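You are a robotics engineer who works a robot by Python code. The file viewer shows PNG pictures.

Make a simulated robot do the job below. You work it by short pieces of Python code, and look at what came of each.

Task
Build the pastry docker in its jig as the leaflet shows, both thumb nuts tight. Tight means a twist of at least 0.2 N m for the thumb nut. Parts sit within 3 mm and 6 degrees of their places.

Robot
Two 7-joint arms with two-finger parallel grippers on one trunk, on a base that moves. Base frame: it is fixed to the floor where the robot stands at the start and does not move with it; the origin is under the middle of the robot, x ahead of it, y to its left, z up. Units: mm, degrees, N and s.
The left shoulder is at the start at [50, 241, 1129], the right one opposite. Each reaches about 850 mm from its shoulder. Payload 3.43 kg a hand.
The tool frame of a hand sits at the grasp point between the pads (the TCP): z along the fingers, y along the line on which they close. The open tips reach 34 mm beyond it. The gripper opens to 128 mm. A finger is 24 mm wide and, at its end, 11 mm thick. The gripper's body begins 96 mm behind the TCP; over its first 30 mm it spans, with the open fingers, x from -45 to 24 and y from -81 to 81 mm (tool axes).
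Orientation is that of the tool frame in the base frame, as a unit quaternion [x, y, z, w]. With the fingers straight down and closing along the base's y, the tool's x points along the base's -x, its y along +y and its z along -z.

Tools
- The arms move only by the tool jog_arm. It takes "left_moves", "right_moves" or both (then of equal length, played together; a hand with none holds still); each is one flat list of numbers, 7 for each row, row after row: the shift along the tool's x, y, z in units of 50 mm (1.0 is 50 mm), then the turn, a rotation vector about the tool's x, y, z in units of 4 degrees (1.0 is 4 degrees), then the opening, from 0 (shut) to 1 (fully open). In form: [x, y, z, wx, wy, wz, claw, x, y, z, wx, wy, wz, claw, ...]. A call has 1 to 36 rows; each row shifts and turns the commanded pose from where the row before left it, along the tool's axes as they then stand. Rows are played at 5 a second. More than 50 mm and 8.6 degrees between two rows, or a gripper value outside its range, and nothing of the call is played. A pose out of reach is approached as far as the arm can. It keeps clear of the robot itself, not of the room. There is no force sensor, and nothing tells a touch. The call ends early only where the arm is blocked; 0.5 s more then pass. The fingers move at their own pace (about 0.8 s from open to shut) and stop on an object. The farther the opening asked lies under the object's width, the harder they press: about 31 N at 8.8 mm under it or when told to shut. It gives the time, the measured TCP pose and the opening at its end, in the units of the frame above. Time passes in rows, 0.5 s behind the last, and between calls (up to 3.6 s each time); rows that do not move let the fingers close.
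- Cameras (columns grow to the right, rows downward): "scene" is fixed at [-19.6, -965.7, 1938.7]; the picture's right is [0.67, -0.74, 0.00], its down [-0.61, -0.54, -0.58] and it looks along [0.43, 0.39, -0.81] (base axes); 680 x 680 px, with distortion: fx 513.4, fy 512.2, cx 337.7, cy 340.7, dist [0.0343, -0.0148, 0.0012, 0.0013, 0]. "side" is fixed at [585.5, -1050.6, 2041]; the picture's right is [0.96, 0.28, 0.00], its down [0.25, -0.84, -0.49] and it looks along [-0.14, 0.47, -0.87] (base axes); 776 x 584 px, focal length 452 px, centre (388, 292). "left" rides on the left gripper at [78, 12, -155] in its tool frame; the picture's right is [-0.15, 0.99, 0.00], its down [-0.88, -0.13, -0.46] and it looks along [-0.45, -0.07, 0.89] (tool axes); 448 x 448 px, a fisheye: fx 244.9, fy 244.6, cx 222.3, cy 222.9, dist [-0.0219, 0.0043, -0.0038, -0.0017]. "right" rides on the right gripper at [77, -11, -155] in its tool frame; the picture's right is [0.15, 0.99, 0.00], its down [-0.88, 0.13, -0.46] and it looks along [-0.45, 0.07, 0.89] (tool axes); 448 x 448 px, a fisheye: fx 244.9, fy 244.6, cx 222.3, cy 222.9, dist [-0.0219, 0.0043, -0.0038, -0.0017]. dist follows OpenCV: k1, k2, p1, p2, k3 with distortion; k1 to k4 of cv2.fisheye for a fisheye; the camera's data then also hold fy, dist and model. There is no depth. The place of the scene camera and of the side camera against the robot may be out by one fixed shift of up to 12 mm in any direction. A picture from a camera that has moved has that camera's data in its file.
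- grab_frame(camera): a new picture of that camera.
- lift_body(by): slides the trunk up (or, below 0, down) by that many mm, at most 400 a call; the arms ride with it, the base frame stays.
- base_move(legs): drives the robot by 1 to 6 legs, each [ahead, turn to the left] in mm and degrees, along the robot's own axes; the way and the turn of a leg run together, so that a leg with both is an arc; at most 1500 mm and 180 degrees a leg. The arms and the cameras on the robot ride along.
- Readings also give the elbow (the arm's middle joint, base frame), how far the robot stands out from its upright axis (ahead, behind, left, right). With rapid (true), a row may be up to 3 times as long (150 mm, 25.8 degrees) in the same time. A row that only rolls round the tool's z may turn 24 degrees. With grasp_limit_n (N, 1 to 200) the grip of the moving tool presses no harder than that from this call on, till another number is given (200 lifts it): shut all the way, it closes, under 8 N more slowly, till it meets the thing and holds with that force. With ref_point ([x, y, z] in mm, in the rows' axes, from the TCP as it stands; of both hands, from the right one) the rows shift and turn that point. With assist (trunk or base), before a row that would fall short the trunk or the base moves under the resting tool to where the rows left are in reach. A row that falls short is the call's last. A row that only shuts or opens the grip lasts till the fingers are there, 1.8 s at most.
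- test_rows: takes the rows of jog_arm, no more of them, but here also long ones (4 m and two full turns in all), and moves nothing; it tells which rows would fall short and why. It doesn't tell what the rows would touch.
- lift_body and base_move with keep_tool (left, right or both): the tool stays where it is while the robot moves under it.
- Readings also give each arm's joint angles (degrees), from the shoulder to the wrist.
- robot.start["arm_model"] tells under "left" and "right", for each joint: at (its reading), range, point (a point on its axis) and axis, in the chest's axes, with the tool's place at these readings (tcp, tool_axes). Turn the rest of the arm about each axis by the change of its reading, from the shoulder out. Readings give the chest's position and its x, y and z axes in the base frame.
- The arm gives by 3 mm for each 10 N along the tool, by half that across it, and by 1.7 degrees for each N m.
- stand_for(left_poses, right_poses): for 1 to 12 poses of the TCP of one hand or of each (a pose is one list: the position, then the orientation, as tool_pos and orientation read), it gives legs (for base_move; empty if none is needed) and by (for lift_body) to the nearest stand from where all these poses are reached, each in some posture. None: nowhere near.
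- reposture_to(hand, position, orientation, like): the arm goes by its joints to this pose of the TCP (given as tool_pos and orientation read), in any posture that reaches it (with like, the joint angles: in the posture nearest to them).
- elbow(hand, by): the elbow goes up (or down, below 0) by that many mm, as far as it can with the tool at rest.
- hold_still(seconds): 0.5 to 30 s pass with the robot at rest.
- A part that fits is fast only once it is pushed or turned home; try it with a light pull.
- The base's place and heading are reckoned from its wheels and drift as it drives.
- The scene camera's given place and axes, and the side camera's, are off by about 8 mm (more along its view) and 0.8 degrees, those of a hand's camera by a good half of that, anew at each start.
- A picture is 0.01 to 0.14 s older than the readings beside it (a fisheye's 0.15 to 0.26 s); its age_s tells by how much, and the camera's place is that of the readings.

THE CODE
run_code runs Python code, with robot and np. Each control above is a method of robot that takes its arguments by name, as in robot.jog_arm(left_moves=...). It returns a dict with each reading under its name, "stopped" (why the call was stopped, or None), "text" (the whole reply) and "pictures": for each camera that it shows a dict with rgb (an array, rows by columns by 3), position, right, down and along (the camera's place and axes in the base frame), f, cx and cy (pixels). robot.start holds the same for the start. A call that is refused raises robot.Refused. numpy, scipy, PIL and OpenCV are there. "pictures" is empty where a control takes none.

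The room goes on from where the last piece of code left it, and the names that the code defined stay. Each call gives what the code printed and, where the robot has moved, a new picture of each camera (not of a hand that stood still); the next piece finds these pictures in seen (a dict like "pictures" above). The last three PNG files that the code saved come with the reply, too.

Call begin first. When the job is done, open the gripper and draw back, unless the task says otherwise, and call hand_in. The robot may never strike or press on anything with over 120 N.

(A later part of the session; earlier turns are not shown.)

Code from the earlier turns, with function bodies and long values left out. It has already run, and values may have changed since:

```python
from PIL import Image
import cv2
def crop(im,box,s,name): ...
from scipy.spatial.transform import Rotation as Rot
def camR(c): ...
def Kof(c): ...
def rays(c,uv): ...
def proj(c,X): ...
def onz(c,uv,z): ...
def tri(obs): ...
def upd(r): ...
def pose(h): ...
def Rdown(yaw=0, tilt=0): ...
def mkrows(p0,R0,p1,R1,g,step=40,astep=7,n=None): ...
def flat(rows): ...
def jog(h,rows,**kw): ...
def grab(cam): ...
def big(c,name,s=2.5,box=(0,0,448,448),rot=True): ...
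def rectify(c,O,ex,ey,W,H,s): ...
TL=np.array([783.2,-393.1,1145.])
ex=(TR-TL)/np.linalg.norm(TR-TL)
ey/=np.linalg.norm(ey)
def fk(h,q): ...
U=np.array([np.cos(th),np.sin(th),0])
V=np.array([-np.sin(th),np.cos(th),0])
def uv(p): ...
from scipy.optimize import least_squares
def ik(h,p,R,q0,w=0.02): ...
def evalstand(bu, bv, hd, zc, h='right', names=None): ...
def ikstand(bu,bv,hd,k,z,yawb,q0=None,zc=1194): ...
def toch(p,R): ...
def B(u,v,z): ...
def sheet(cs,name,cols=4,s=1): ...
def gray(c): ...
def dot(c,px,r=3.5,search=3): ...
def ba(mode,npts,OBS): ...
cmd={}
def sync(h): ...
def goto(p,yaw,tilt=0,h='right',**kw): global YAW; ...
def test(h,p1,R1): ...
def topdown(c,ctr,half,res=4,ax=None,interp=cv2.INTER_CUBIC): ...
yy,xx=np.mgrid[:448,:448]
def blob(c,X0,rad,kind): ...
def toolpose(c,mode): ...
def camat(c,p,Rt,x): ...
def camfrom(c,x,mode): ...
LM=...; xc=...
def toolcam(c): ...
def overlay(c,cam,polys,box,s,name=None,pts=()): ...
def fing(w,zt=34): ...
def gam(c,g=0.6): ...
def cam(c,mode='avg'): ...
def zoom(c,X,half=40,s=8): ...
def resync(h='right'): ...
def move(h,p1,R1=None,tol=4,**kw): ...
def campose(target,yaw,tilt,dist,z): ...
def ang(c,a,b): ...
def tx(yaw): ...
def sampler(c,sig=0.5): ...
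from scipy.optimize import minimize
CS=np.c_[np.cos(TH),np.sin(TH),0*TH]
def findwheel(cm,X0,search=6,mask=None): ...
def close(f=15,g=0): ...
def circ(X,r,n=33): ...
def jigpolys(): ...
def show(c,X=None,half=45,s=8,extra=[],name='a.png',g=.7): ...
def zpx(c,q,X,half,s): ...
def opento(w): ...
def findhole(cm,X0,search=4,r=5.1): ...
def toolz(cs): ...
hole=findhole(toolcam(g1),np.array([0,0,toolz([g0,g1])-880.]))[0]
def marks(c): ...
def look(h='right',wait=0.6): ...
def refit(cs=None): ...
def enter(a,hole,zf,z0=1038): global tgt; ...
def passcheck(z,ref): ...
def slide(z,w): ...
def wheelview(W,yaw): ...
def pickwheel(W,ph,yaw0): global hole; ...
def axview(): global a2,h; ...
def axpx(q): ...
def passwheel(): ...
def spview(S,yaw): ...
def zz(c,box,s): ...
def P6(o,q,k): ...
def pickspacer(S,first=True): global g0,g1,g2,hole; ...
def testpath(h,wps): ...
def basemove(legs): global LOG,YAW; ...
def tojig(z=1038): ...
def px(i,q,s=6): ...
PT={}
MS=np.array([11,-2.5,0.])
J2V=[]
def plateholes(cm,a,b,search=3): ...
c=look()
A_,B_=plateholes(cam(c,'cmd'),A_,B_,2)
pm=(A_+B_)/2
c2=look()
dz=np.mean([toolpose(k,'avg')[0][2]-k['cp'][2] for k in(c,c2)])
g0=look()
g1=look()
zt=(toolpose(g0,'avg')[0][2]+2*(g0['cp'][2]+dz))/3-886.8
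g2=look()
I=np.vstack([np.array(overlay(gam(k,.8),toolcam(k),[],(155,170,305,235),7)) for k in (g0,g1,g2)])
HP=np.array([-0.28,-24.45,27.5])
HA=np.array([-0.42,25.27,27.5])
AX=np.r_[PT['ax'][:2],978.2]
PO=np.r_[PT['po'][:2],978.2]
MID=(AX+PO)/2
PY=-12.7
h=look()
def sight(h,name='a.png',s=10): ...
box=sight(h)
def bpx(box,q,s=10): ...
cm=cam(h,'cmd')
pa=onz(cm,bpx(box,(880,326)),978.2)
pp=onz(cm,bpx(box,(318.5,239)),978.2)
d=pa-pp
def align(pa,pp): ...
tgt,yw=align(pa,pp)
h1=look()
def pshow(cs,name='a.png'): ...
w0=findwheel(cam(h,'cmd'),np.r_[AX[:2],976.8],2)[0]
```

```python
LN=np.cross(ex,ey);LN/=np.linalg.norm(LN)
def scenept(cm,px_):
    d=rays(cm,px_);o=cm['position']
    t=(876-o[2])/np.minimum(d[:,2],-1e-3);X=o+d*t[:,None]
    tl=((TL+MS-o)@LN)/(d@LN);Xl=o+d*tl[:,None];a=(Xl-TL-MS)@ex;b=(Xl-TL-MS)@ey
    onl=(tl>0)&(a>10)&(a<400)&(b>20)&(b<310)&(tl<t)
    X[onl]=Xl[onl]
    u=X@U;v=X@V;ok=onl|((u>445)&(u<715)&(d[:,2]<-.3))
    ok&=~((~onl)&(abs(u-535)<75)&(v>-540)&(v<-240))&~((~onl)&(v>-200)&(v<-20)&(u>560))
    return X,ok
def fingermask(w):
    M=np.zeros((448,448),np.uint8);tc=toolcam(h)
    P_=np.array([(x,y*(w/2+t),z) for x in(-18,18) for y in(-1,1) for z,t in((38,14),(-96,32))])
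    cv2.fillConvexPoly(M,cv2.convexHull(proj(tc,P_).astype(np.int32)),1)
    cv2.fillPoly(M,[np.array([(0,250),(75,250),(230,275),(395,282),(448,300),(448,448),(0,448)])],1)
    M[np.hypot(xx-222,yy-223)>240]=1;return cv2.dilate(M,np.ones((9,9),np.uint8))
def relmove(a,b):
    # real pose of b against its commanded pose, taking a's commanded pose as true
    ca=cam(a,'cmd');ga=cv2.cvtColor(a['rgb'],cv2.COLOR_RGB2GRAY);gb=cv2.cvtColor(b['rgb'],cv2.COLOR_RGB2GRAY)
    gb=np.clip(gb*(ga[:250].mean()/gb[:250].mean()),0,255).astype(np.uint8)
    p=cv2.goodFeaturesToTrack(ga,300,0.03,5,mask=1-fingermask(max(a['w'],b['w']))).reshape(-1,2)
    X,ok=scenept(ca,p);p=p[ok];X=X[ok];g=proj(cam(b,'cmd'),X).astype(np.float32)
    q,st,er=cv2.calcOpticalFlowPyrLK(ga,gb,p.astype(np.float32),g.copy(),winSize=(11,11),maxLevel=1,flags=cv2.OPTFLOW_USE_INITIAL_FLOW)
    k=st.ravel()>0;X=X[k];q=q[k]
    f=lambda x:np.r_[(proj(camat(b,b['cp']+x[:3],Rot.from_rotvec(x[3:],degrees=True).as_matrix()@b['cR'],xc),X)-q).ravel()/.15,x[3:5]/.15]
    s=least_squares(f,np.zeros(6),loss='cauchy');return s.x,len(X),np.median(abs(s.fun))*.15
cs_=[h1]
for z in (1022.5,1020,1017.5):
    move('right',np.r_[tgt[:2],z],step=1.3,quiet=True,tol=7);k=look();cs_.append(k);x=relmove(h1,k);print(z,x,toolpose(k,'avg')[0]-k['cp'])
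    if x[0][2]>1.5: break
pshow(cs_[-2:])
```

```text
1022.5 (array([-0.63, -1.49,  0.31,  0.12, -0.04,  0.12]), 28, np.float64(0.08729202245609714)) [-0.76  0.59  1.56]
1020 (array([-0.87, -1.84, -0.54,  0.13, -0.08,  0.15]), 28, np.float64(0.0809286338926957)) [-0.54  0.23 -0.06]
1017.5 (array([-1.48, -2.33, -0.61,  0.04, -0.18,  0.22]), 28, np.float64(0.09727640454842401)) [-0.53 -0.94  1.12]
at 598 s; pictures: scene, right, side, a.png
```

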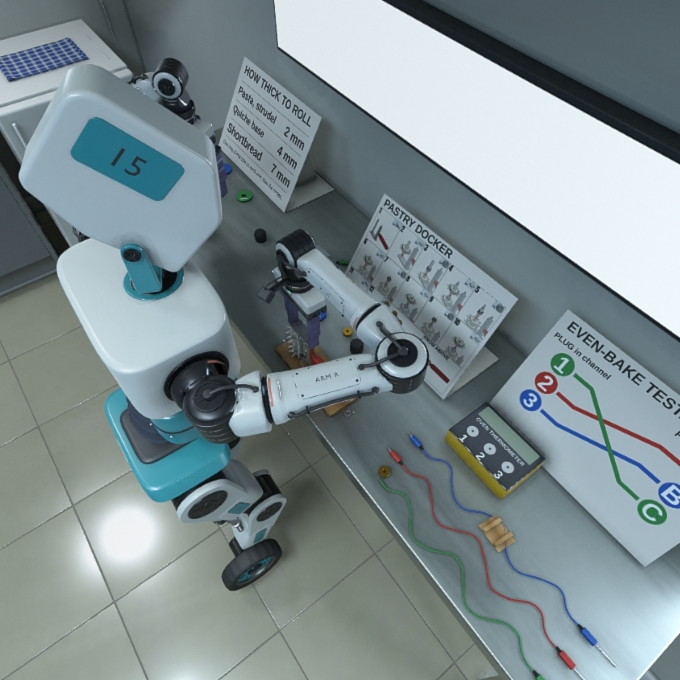

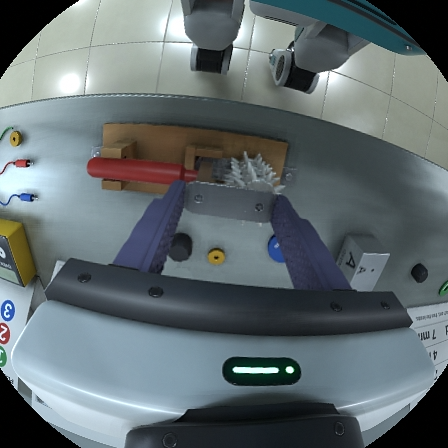

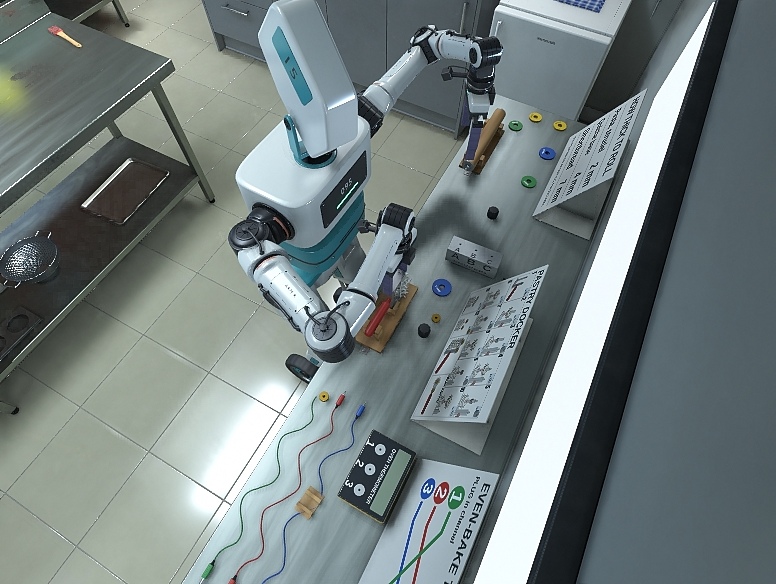

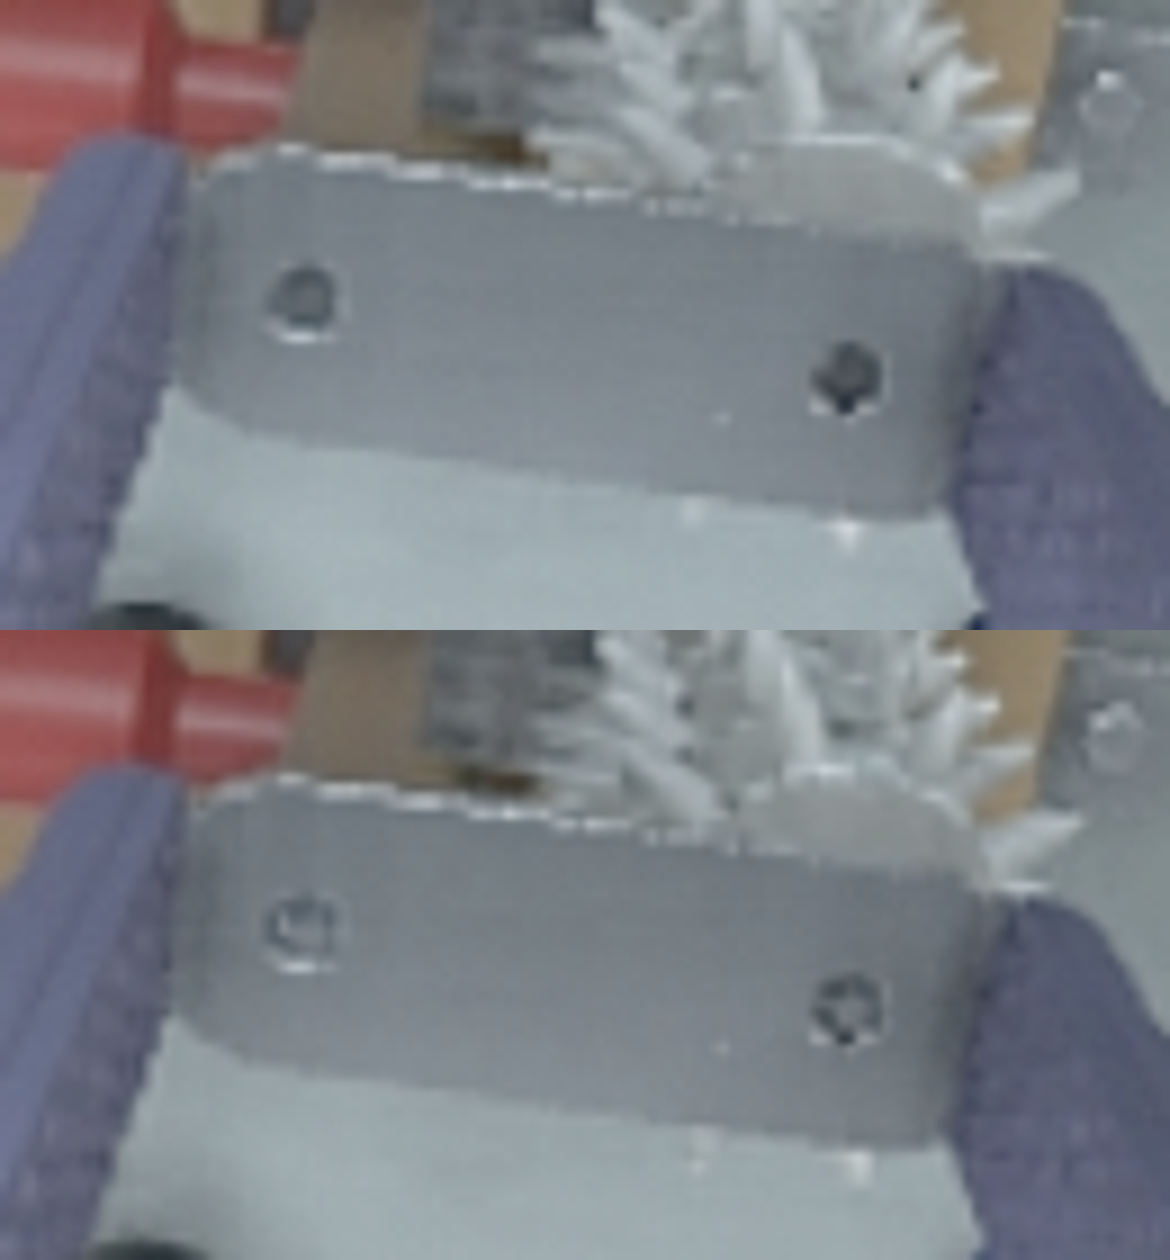

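```python
for z in (1014.5,1012):
    move('right',np.r_[tgt[:2],z],step=1.3,quiet=True,tol=7);k=look();cs_.append(k);x=relmove(h1,k);print(z,x,toolpose(k,'avg')[0]-k['cp'])
    if x[0][2]>1.5: break
pshow(cs_[-2:])
```

```text
1014.5 (array([-0.82, -1.33, -2.08, -0.17, -0.04,  0.15]), 28, np.float64(0.06116296786862563)) [-0.   -0.39  0.04]
1012 (array([ 0.35,  0.26,  0.5 , -0.03,  0.05, -0.05]), 28, np.float64(0.11507292226916377)) [-1.11 -1.24  0.93]
at 600 s; pictures: scene, right, side, a.png
```

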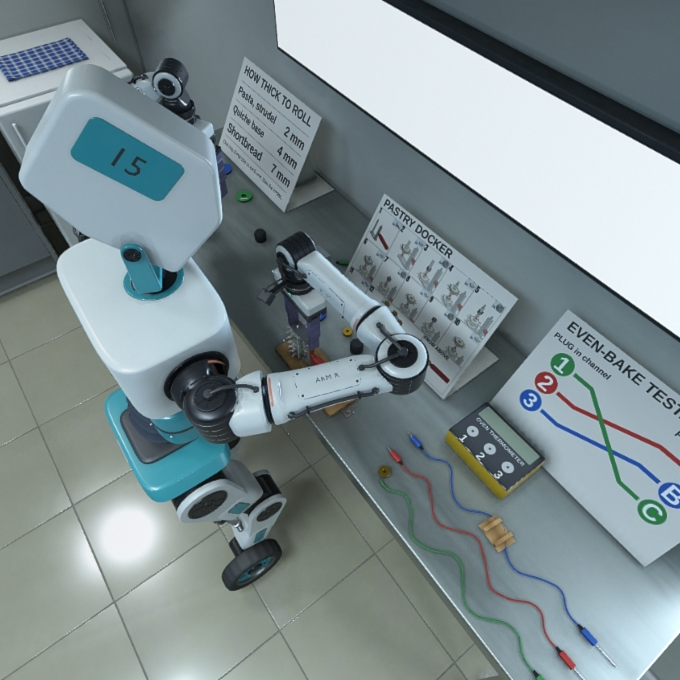

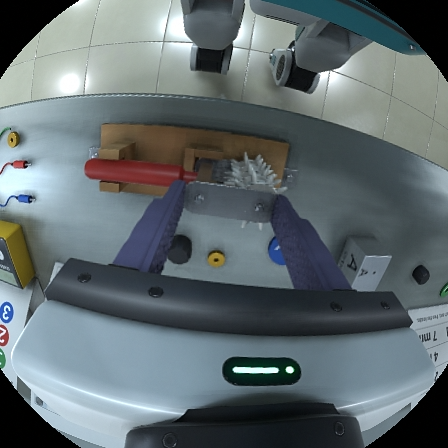

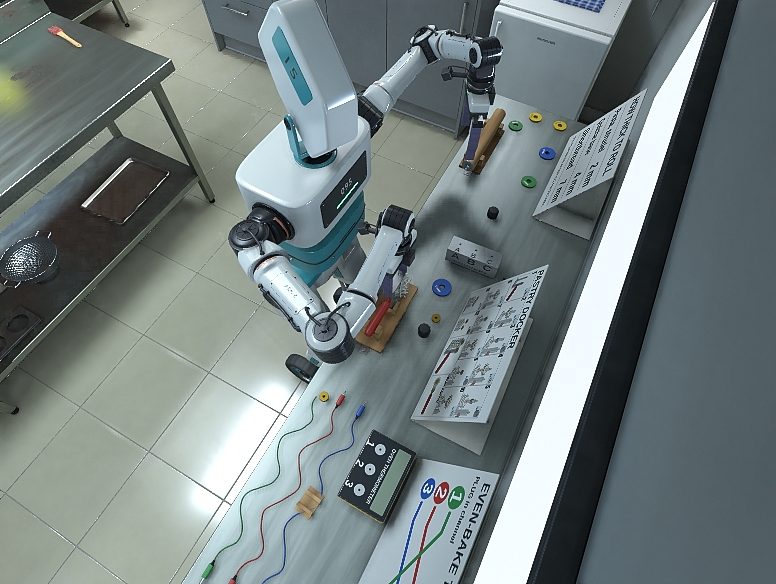

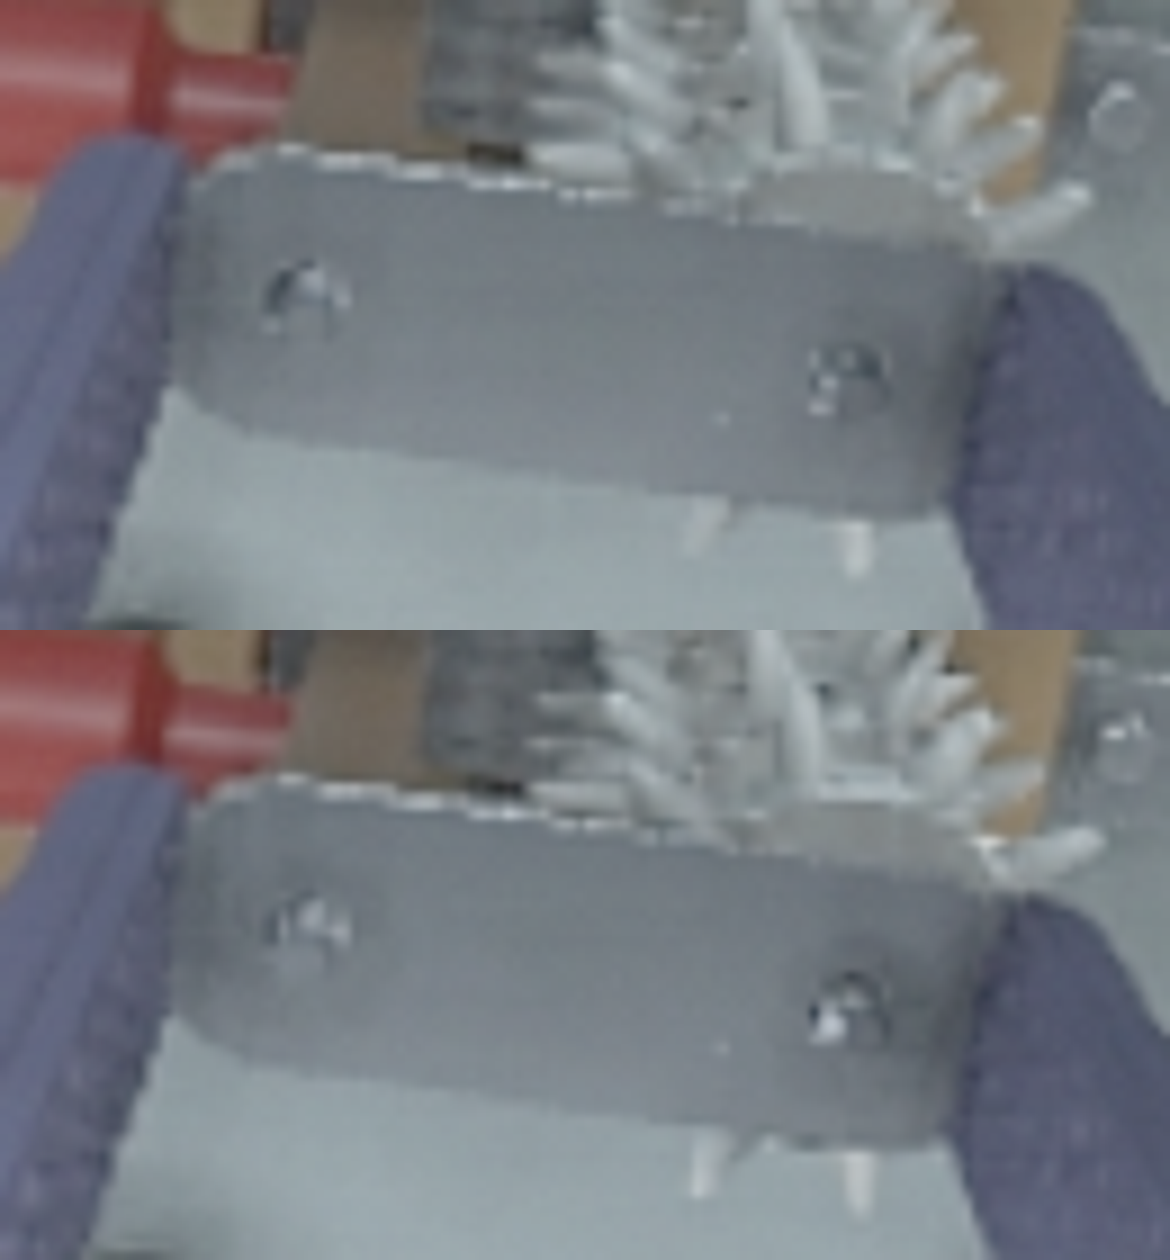

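```python
opento(90);rb=look()
move('right',np.r_[tgt[:2],1050],step=8,quiet=True);rc=look()
yw_,t=-13,40
p=campose(MID,yw_,t,85,1095);print(uv(p),testpath('right',[(p+[0,0,30],Rdown(yw_,t)),(p,Rdown(yw_,t))]))
pshow([rb])
```

```text
width 90.3
[ 607.7  -325.47 1022.85] every row is in reach
at 604 s; pictures: scene, right, side, a.png
```

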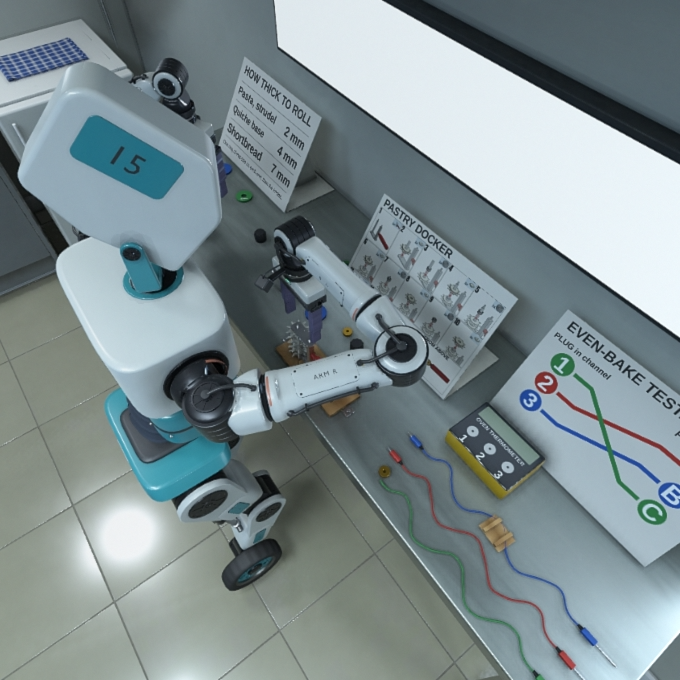

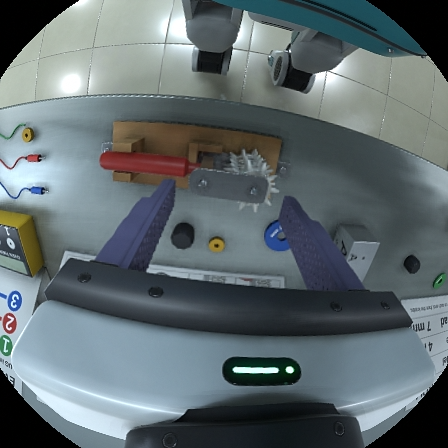

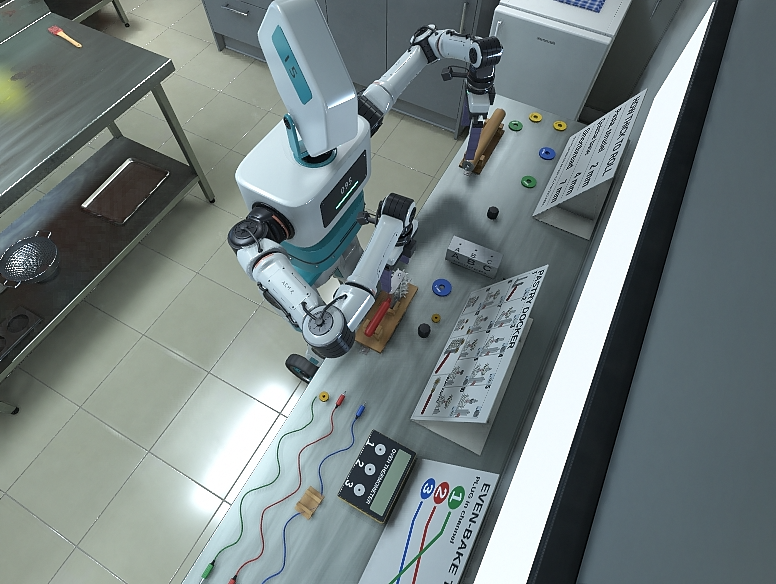

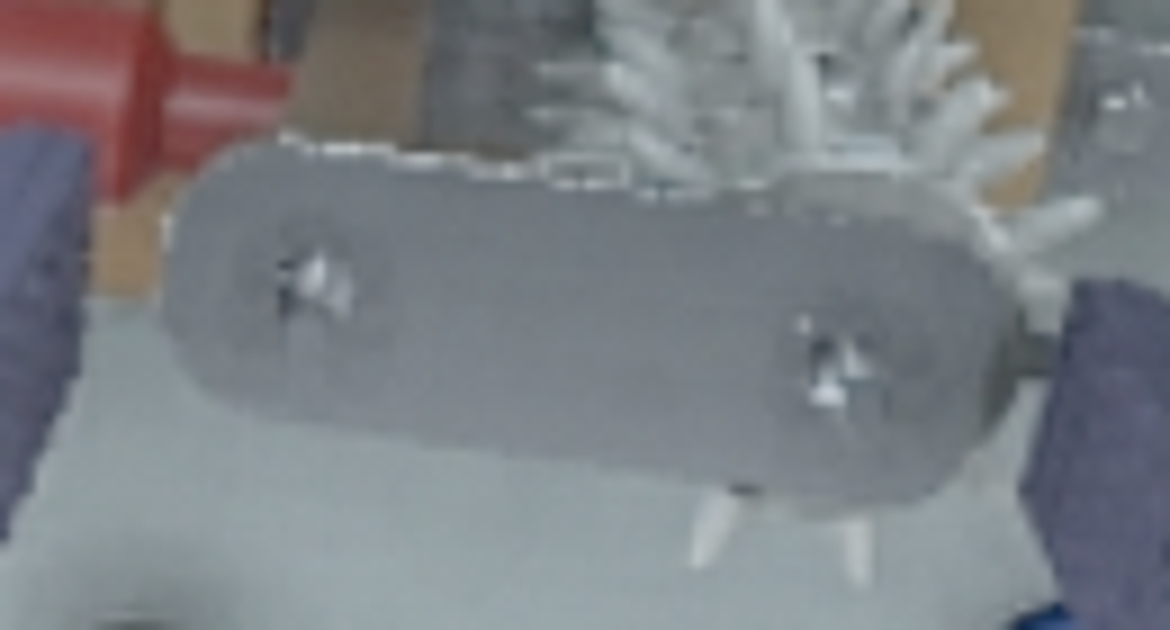

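```python
goto(p+[0,0,30],yw_,t,step=20,tol=6);goto(p,yw_,t,step=10,tol=6);ov=look()
goto(p+[0,0,30],yw_,t,step=20,tol=6)
cm=cam(ov);q=proj(cm,MID)[0].round().astype(int)
overlay(gam(ov,.7),cm,[(circ(X+[0,0,dz_],3),col) for X in (AX,PO) for dz_,col in((4,'red'),(11.8,'yellow'))],(q[0]-110,max(0,q[1]-90),q[0]+110,q[1]+50),6,'a.png')
N1=LM[1][1]+MS
goto(np.r_[N1[:2],1040],-102,g=42/128,step=20,tol=6)
goto(np.r_[N1[:2],985]-tx(-102)*50,-102,step=15,tol=6);nA=look()
goto(np.r_[N1[:2],955],-102,step=12,tol=6);nB=look()
Image.fromarray(np.hstack([topdown(cam(gam(k,.8)),N1,25,12)[0] for k in (nA,nB)])).save('b.png')
```

```text
right cmd [ 519.7  -452.92 1052.85] err [-0.4  -0.48  1.15] rot [-0.14 -0.14  0.24] w 90.3 J [ 105   19  -93  133 -115   98  -68] t 606.0
right cmd [ 519.7  -452.92 1022.85] err [-0.9   0.32  2.05] rot [-0.08  0.    0.14] w 90.3 J [ 102   18  -97  133 -120   97  -66] t 607.1
right cmd [ 519.7  -452.92 1052.85] err [-0.5  -0.58  1.25] rot [-0.08  0.    0.14] w 90.3 J [ 105   19  -93  133 -115   98  -68] t 608.4
right cmd [ 576.06 -478.19 1040.  ] err [-0.96 -0.21  0.5 ] rot [ 0.07 -0.09 -0.18] w 42.2 J [ 97  20 -84  91 -84  98 -19] t 611.7
right cmd [ 565.66 -527.09  985.  ] err [0.84 0.79 0.9 ] rot [ 0.07 -0.09  0.07] w 42.2 J [ 91  29 -87  98 -88  94 -22] t 613.1
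right cmd [ 576.06 -478.19  955.  ] err [ 0.14 -0.31 -0.3 ] rot [-0.09 -0.07  0.14] w 42.2 J [ 88  20 -89  93 -91  91 -19] t 615.2
at 616 s; pictures: scene, right, side, a.png, b.png
```

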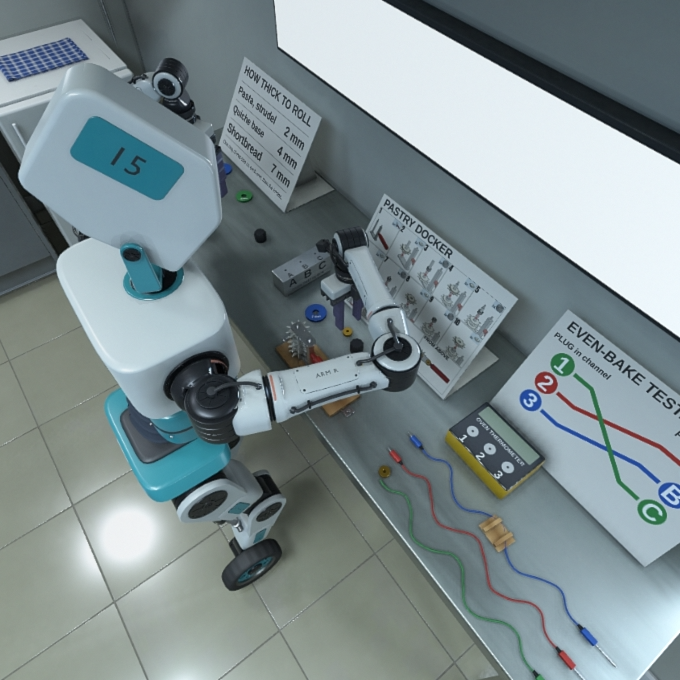

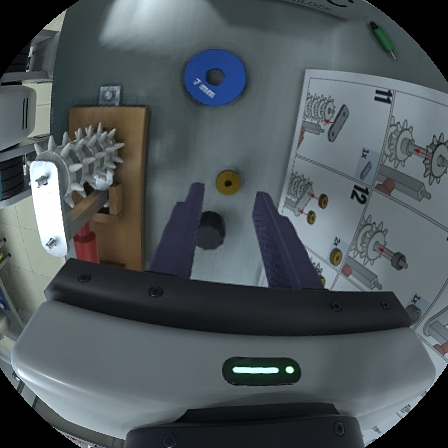

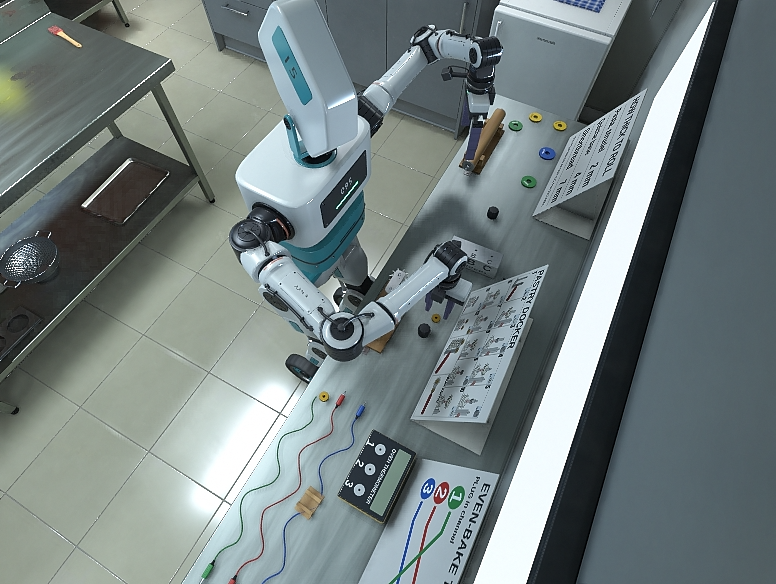

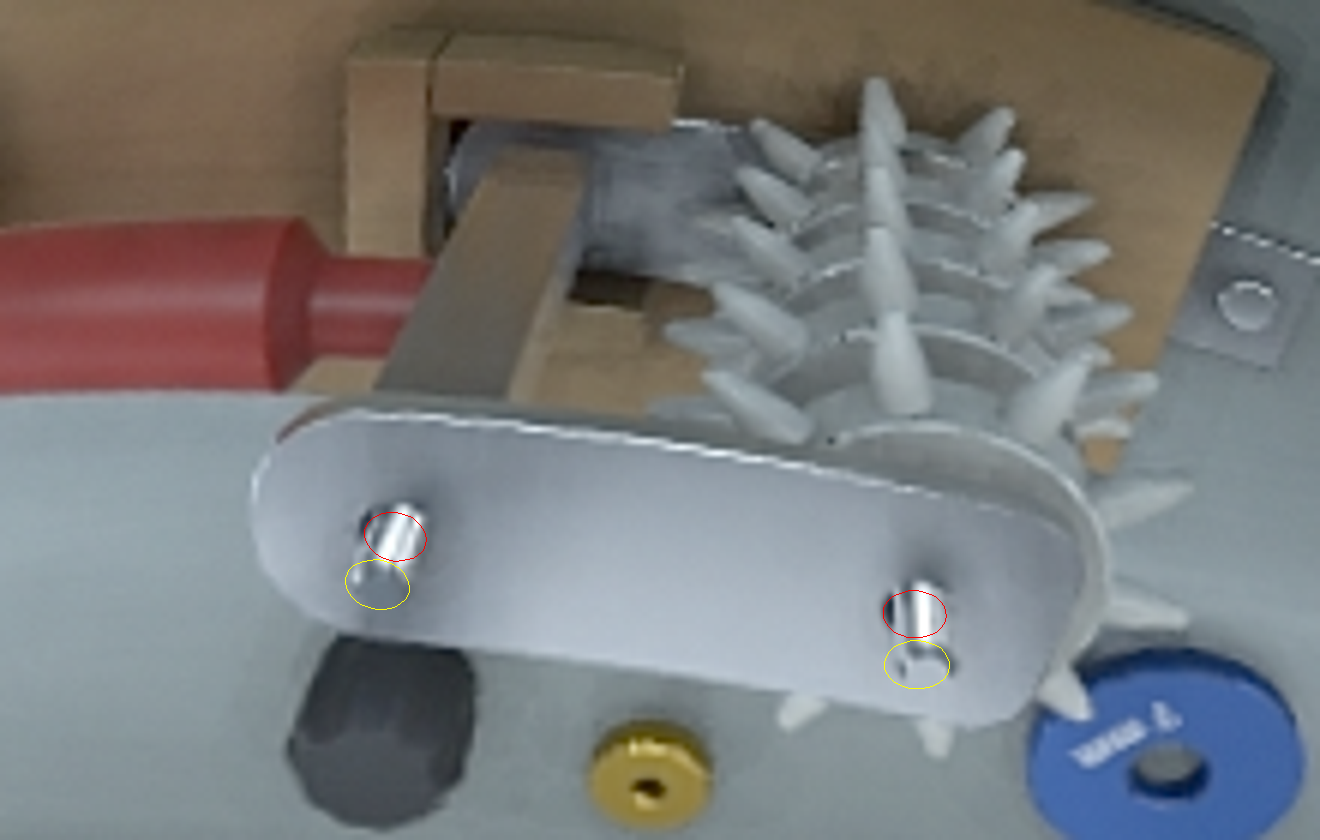

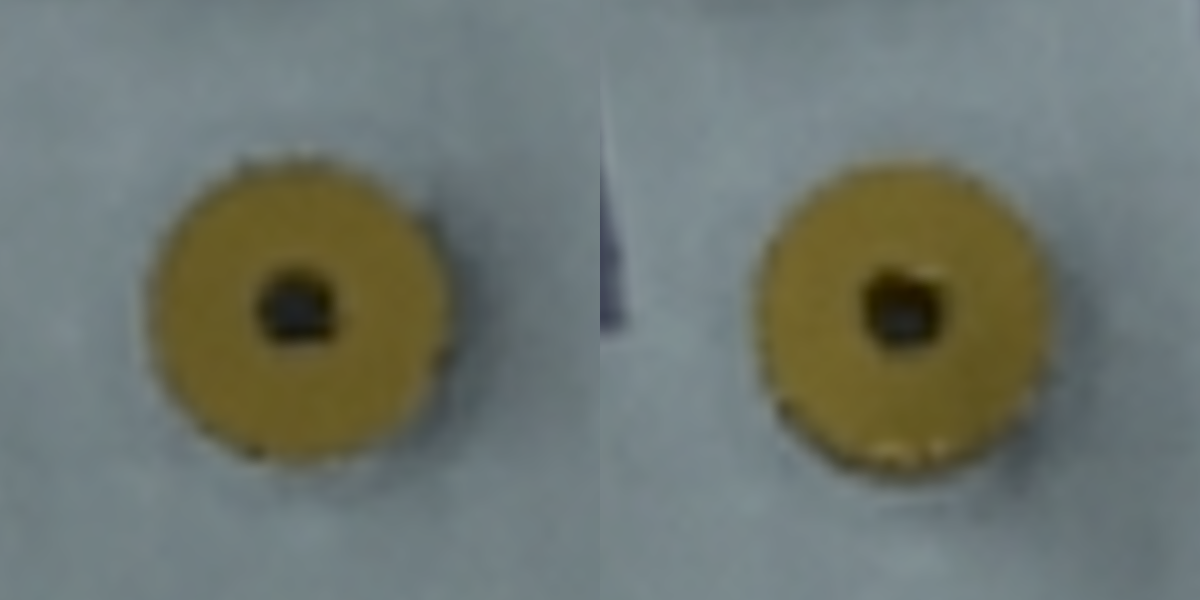

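```python
def yel(c):
    I=c['rgb'].astype(np.float32);return ((I[...,0]+I[...,1])/2-I[...,2])
def findnut(cm,X0,search=4):
    f=sampler(cm);d=dict(cm);d['rgb']=np.repeat(yel(cm)[...,None],3,2);fy=sampler(d)
    def sc(dd):
        X=X0+np.r_[dd,0];e=fy(cm,X+CS*4.1)-fy(cm,X+CS*2.4)+.5*(f(cm,X+CS*4.1)-f(cm,X+CS*2.4))
        return -np.mean(np.sign(e)*np.abs(e)**.7)
    G=[(a,b) for a in np.arange(-search,search+.1,1.) for b in np.arange(-search,search+.1,1.)]
    dd=min(G,key=sc);o=minimize(sc,dd,method='Nelder-Mead',options=dict(xatol=.02,fatol=1e-3,initial_simplex=np.array(dd)+np.array([[0,0],[.5,0],[0,.5]])))
    return X0+np.r_[o.x,0],-o.fun
obs=[]
for k in (nA,nB,ov,rc,h,J2V[0],J2V[2],J2V[3]):
    cm=cam(k);X,s=findnut(cm,np.r_[N1[:2],880.5]);print(X,s);obs.append((cm,proj(cm,X)[0]))
print(tri(obs))
NT=880.3
def picknut(N):
    global hole,g0,g1,g2
    move('right',np.r_[N[:2],925],step=8,quiet=True);c=look()
    X,s=findnut(cam(c,'cmd'),np.r_[N[:2],NT],4);print(X,s)
    move('right',np.r_[X[:2],912],step=5,quiet=True);c2=look()
    X,s=findnut(cam(c2,'cmd'),np.r_[X[:2],NT],2);print(X,s)
    dz=np.mean([toolpose(k,'avg')[0][2]-k['cp'][2] for k in(c,c2)]);print('dz',dz)
    move('right',np.r_[X[:2],906.2-dz*.7],step=2.5,quiet=True);g0=look()
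    close(20);g1=look()
    zt=(toolpose(g0,'avg')[0][2]+2*(g0['cp'][2]+dz))/3-NT
    move('right',np.r_[X[:2],935],step=6,quiet=True);g2=look()
    r=[findnut(toolcam(k),np.array([0,0,zt]),3) for k in(g0,g1,g2)];print(r,g1['w'])
    hole=r[1][0]
    I=np.hstack([np.array(overlay(gam(c),toolcam(c),[(circ(hole,3.2),'red'),(circ(hole,12.7),'red')],(205,175,255,235),8)) for c in (g0,g1,g2)]);Image.fromarray(I).save('c.png')
    assert 22<g2['w']<27
picknut(findnut(cam(nB,'cmd'),np.r_[N1[:2],NT])[0])
```

```text
[ 575.83 -477.36  880.5 ] 13.04285735006099
[ 576.28 -477.11  880.5 ] 13.503340583259137
[ 578.13 -476.48  880.5 ] 14.029655668400173
[ 576.88 -477.29  880.5 ] 14.046907364112519
[ 575.81 -476.46  880.5 ] 16.48092761406677
[ 576.58 -477.55  880.5 ] 14.994513584243299
[ 576.97 -477.96  880.5 ] 16.665298282629667
[ 576.75 -476.51  880.5 ] 13.109000230789107
(array([ 575.97, -476.9 ,  881.77]), array([0.38, 0.35, 0.97, 0.3 , 0.92, 0.6 , 0.87, 0.58]))
[ 576.41 -477.46  880.3 ] 12.846969750673948
[ 576.1 -477.7  880.3] 12.66406293695915
dz 0.8995940563409022
width 24.6
[(array([ 0.46,  0.17, 26.2 ]), np.float64(11.50011165599006)), (array([ 0.43,  0.27, 26.2 ]), np.float64(10.631256233158195)), (array([-0.93, -0.03, 26.2 ]), np.float64(6.149143793531764))] 24.6
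at 625 s; pictures: scene, right, side, c.png
```

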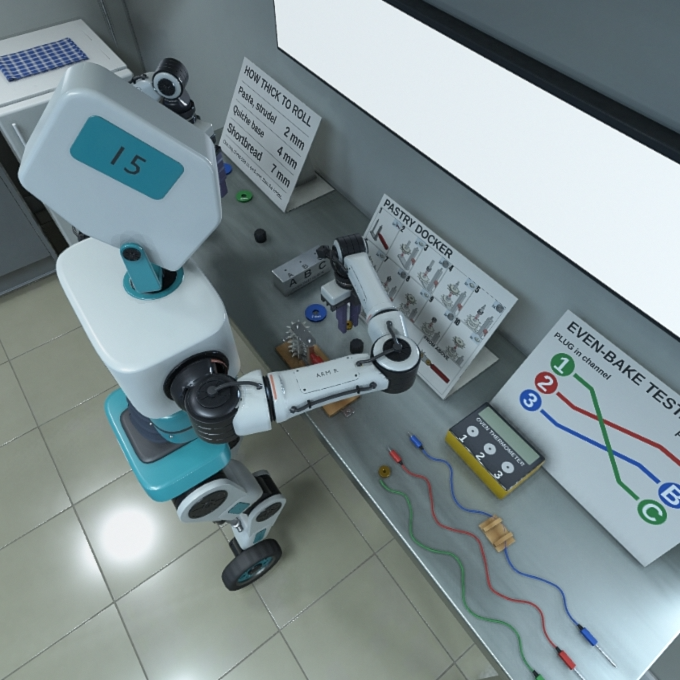

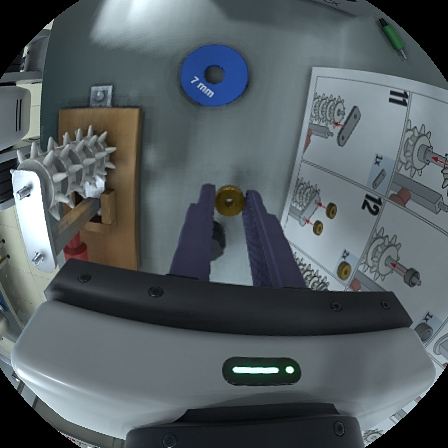

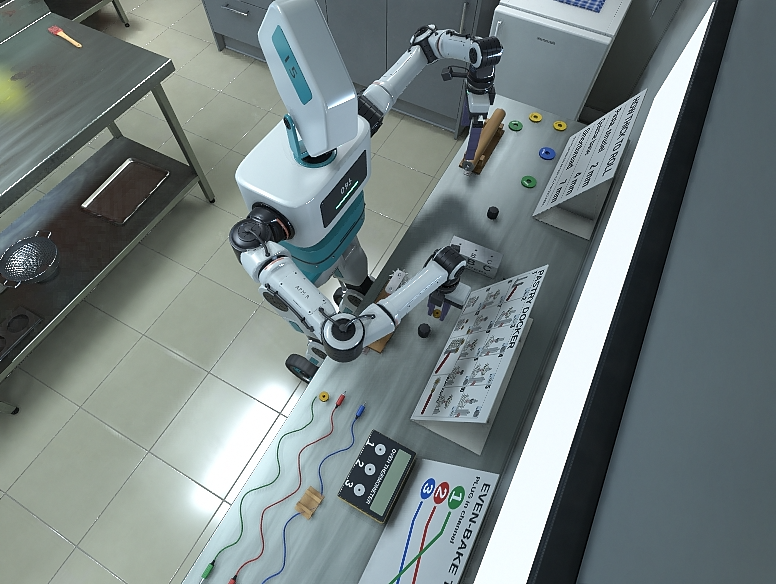

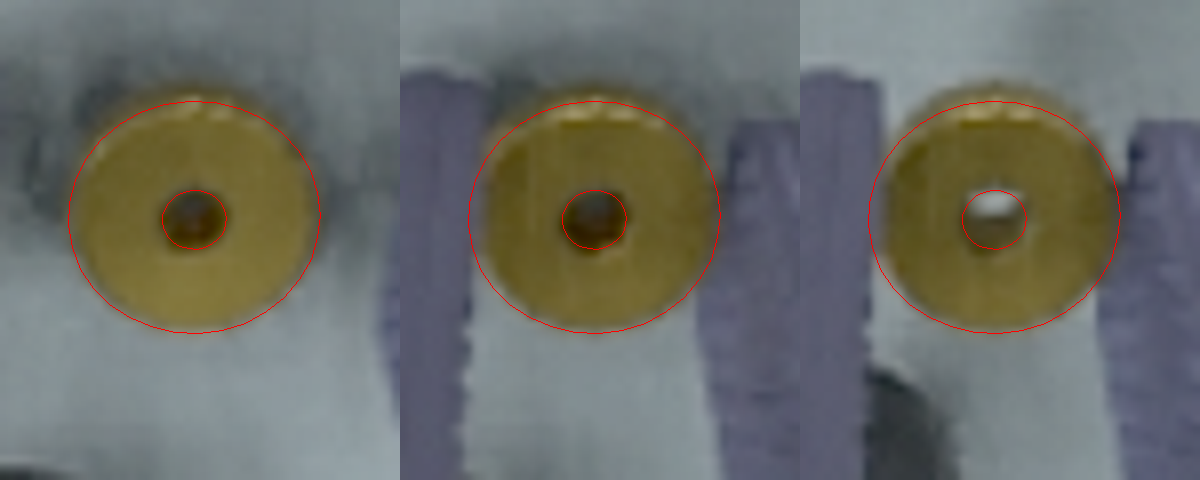

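```python
hole=np.array([.5,.25,26.])
AX=np.r_[pa[:2],978.2];PO=np.r_[pp[:2],978.2]
move('right',np.r_[cmd['right'][0][:2],1045],step=20,quiet=True,tol=6)
NY=62
goto(B(560,-340,1048),-60,step=20,tol=6)
goto(np.r_[AX[:2],1045]-tx(NY)*26,NY,step=20,tol=6)
move('right',np.r_[AX[:2],1033]-tx(NY)*26,step=4);h=look()
def ssight(h,X,name='a.png',s=12):
    cm=cam(h,'cmd');p=proj(cm,X)[0].round().astype(int);box=(p[0]-28,p[1]-28,p[0]+28,p[1]+28);print(box)
    A=overlay(gam(h,.7),cm,[],box,s);Bq=overlay(gam(h,.7),cm,[(circ(X+[0,0,3],3.3),'red'),(circ(X+[0,0,11.8],3),'yellow')],box,s)
    Image.fromarray(np.hstack([np.array(A),np.array(Bq)])).save(name);return box
box=ssight(h,AX)
```

```text
right cmd [ 469.96 -456.44 1048.  ] err [ 0.24 -0.46  0.5 ] rot [ 0.14 -0.21  0.1 ] w 24.6 J [ 96  24 -79 115 -80 100 -41] t 628.3
right cmd [ 463.49 -405.6  1045.  ] err [-1.09  0.4  -0.4 ] rot [-0.12  0.2   0.1 ] w 24.6 J [  93   14  -77  112  -82  102 -157] t 632.5
right cmd [ 463.49 -405.6  1033.  ] err [-0.19 -0.    0.5 ] rot [0.04 0.16 0.01] w 24.6 J [  92   15  -78  112  -83  100 -157] t 633.5
(np.int64(204), np.int64(135), np.int64(260), np.int64(191))
at 634 s; pictures: scene, right, side, a.png
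```

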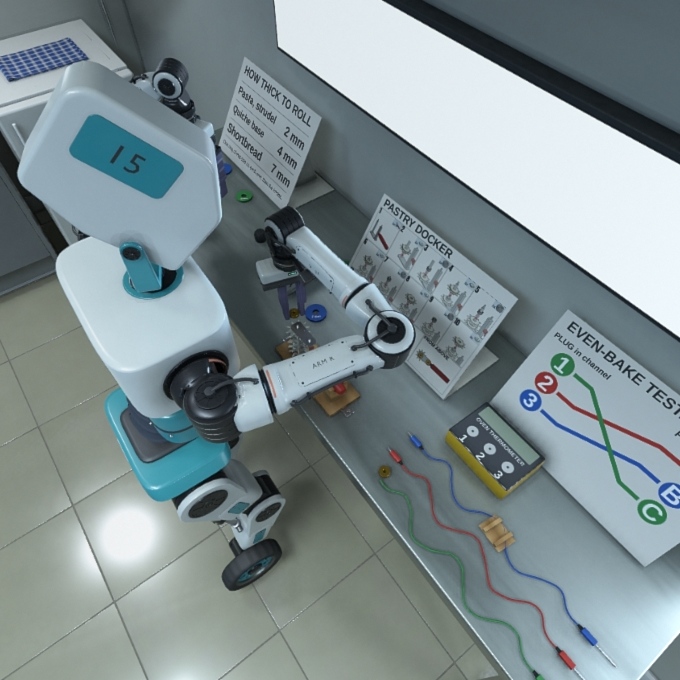

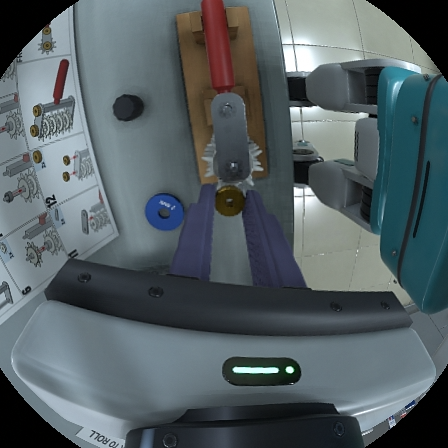

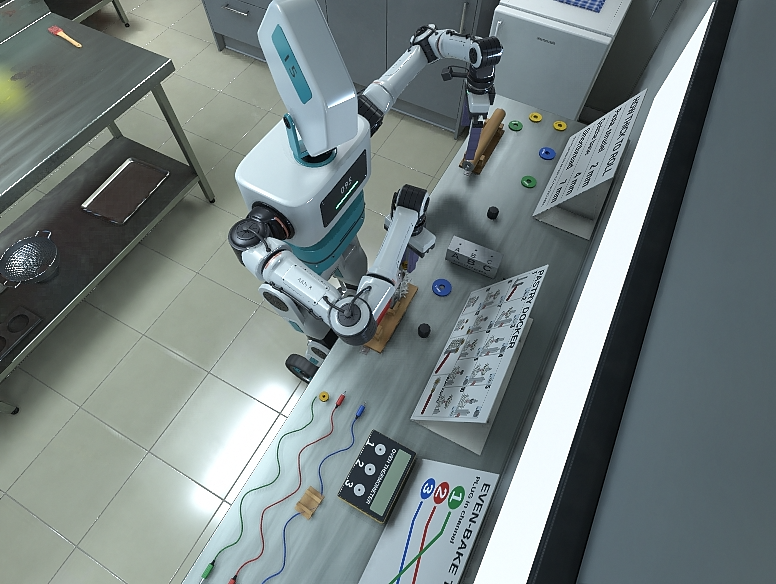

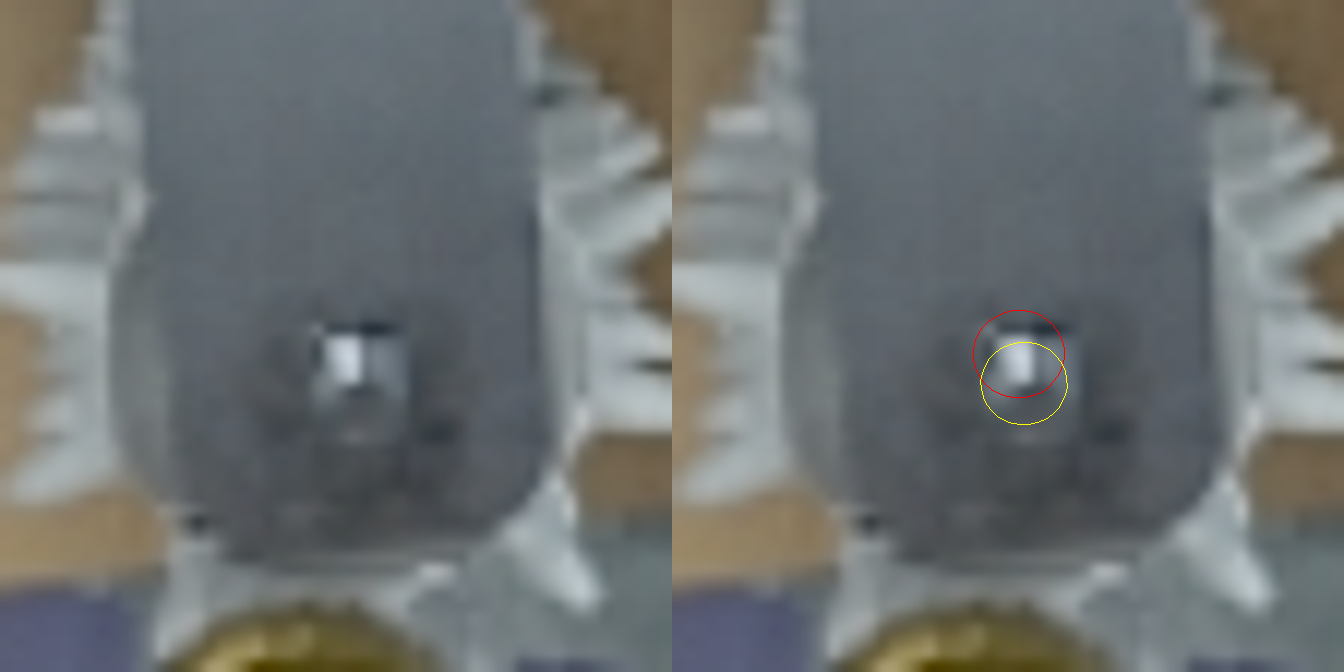

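```python
SG=[(h,box)];ims=[]
for yw in (-28,-118,-208):
    move('right',cmd['right'][0]*[1,1,0]+[0,0,1038],step=5,quiet=True)
    goto(np.r_[AX[:2],1038]-tx(yw)*26,yw,step=10,tol=6)
    move('right',np.r_[AX[:2],1033]-tx(yw)*26,step=4,quiet=True);k=look()
    cm=cam(k,'cmd');p=proj(cm,AX)[0].round().astype(int);bx=(p[0]-20,p[1]-20,p[0]+20,p[1]+20);SG.append((k,bx))
    ims.append(np.vstack([np.array(overlay(gam(k,.7),cm,[],bx,12)),np.array(overlay(gam(k,.7),cm,[(circ(AX+[0,0,3],3.3),'red'),(circ(AX+[0,0,11.8],3),'yellow')],bx,12))]))
Image.fromarray(np.hstack(ims)).save('a.png')
```

```text
right cmd [ 474.24 -440.76 1038.  ] err [-0.54 -0.64  1.2 ] rot [0.   0.   0.12] w 24.6 J [ 96  22 -81 114 -81  98 -72] t 637.6
right cmd [ 439.07 -451.51 1038.  ] err [-0.77 -2.19 -0.7 ] rot [ 0.02 -0.26 -0.15] w 24.6 J [101  26 -85 122 -77  93  22] t 642.4
right cmd [ 428.32 -416.35 1038.  ] err [ 0.48 -0.25  0.1 ] rot [-0.25 -0.06  0.09] w 24.6 J [109  19 -92 121 -72  85 115] t 647.4
at 649 s; pictures: scene, right, side, a.png
```

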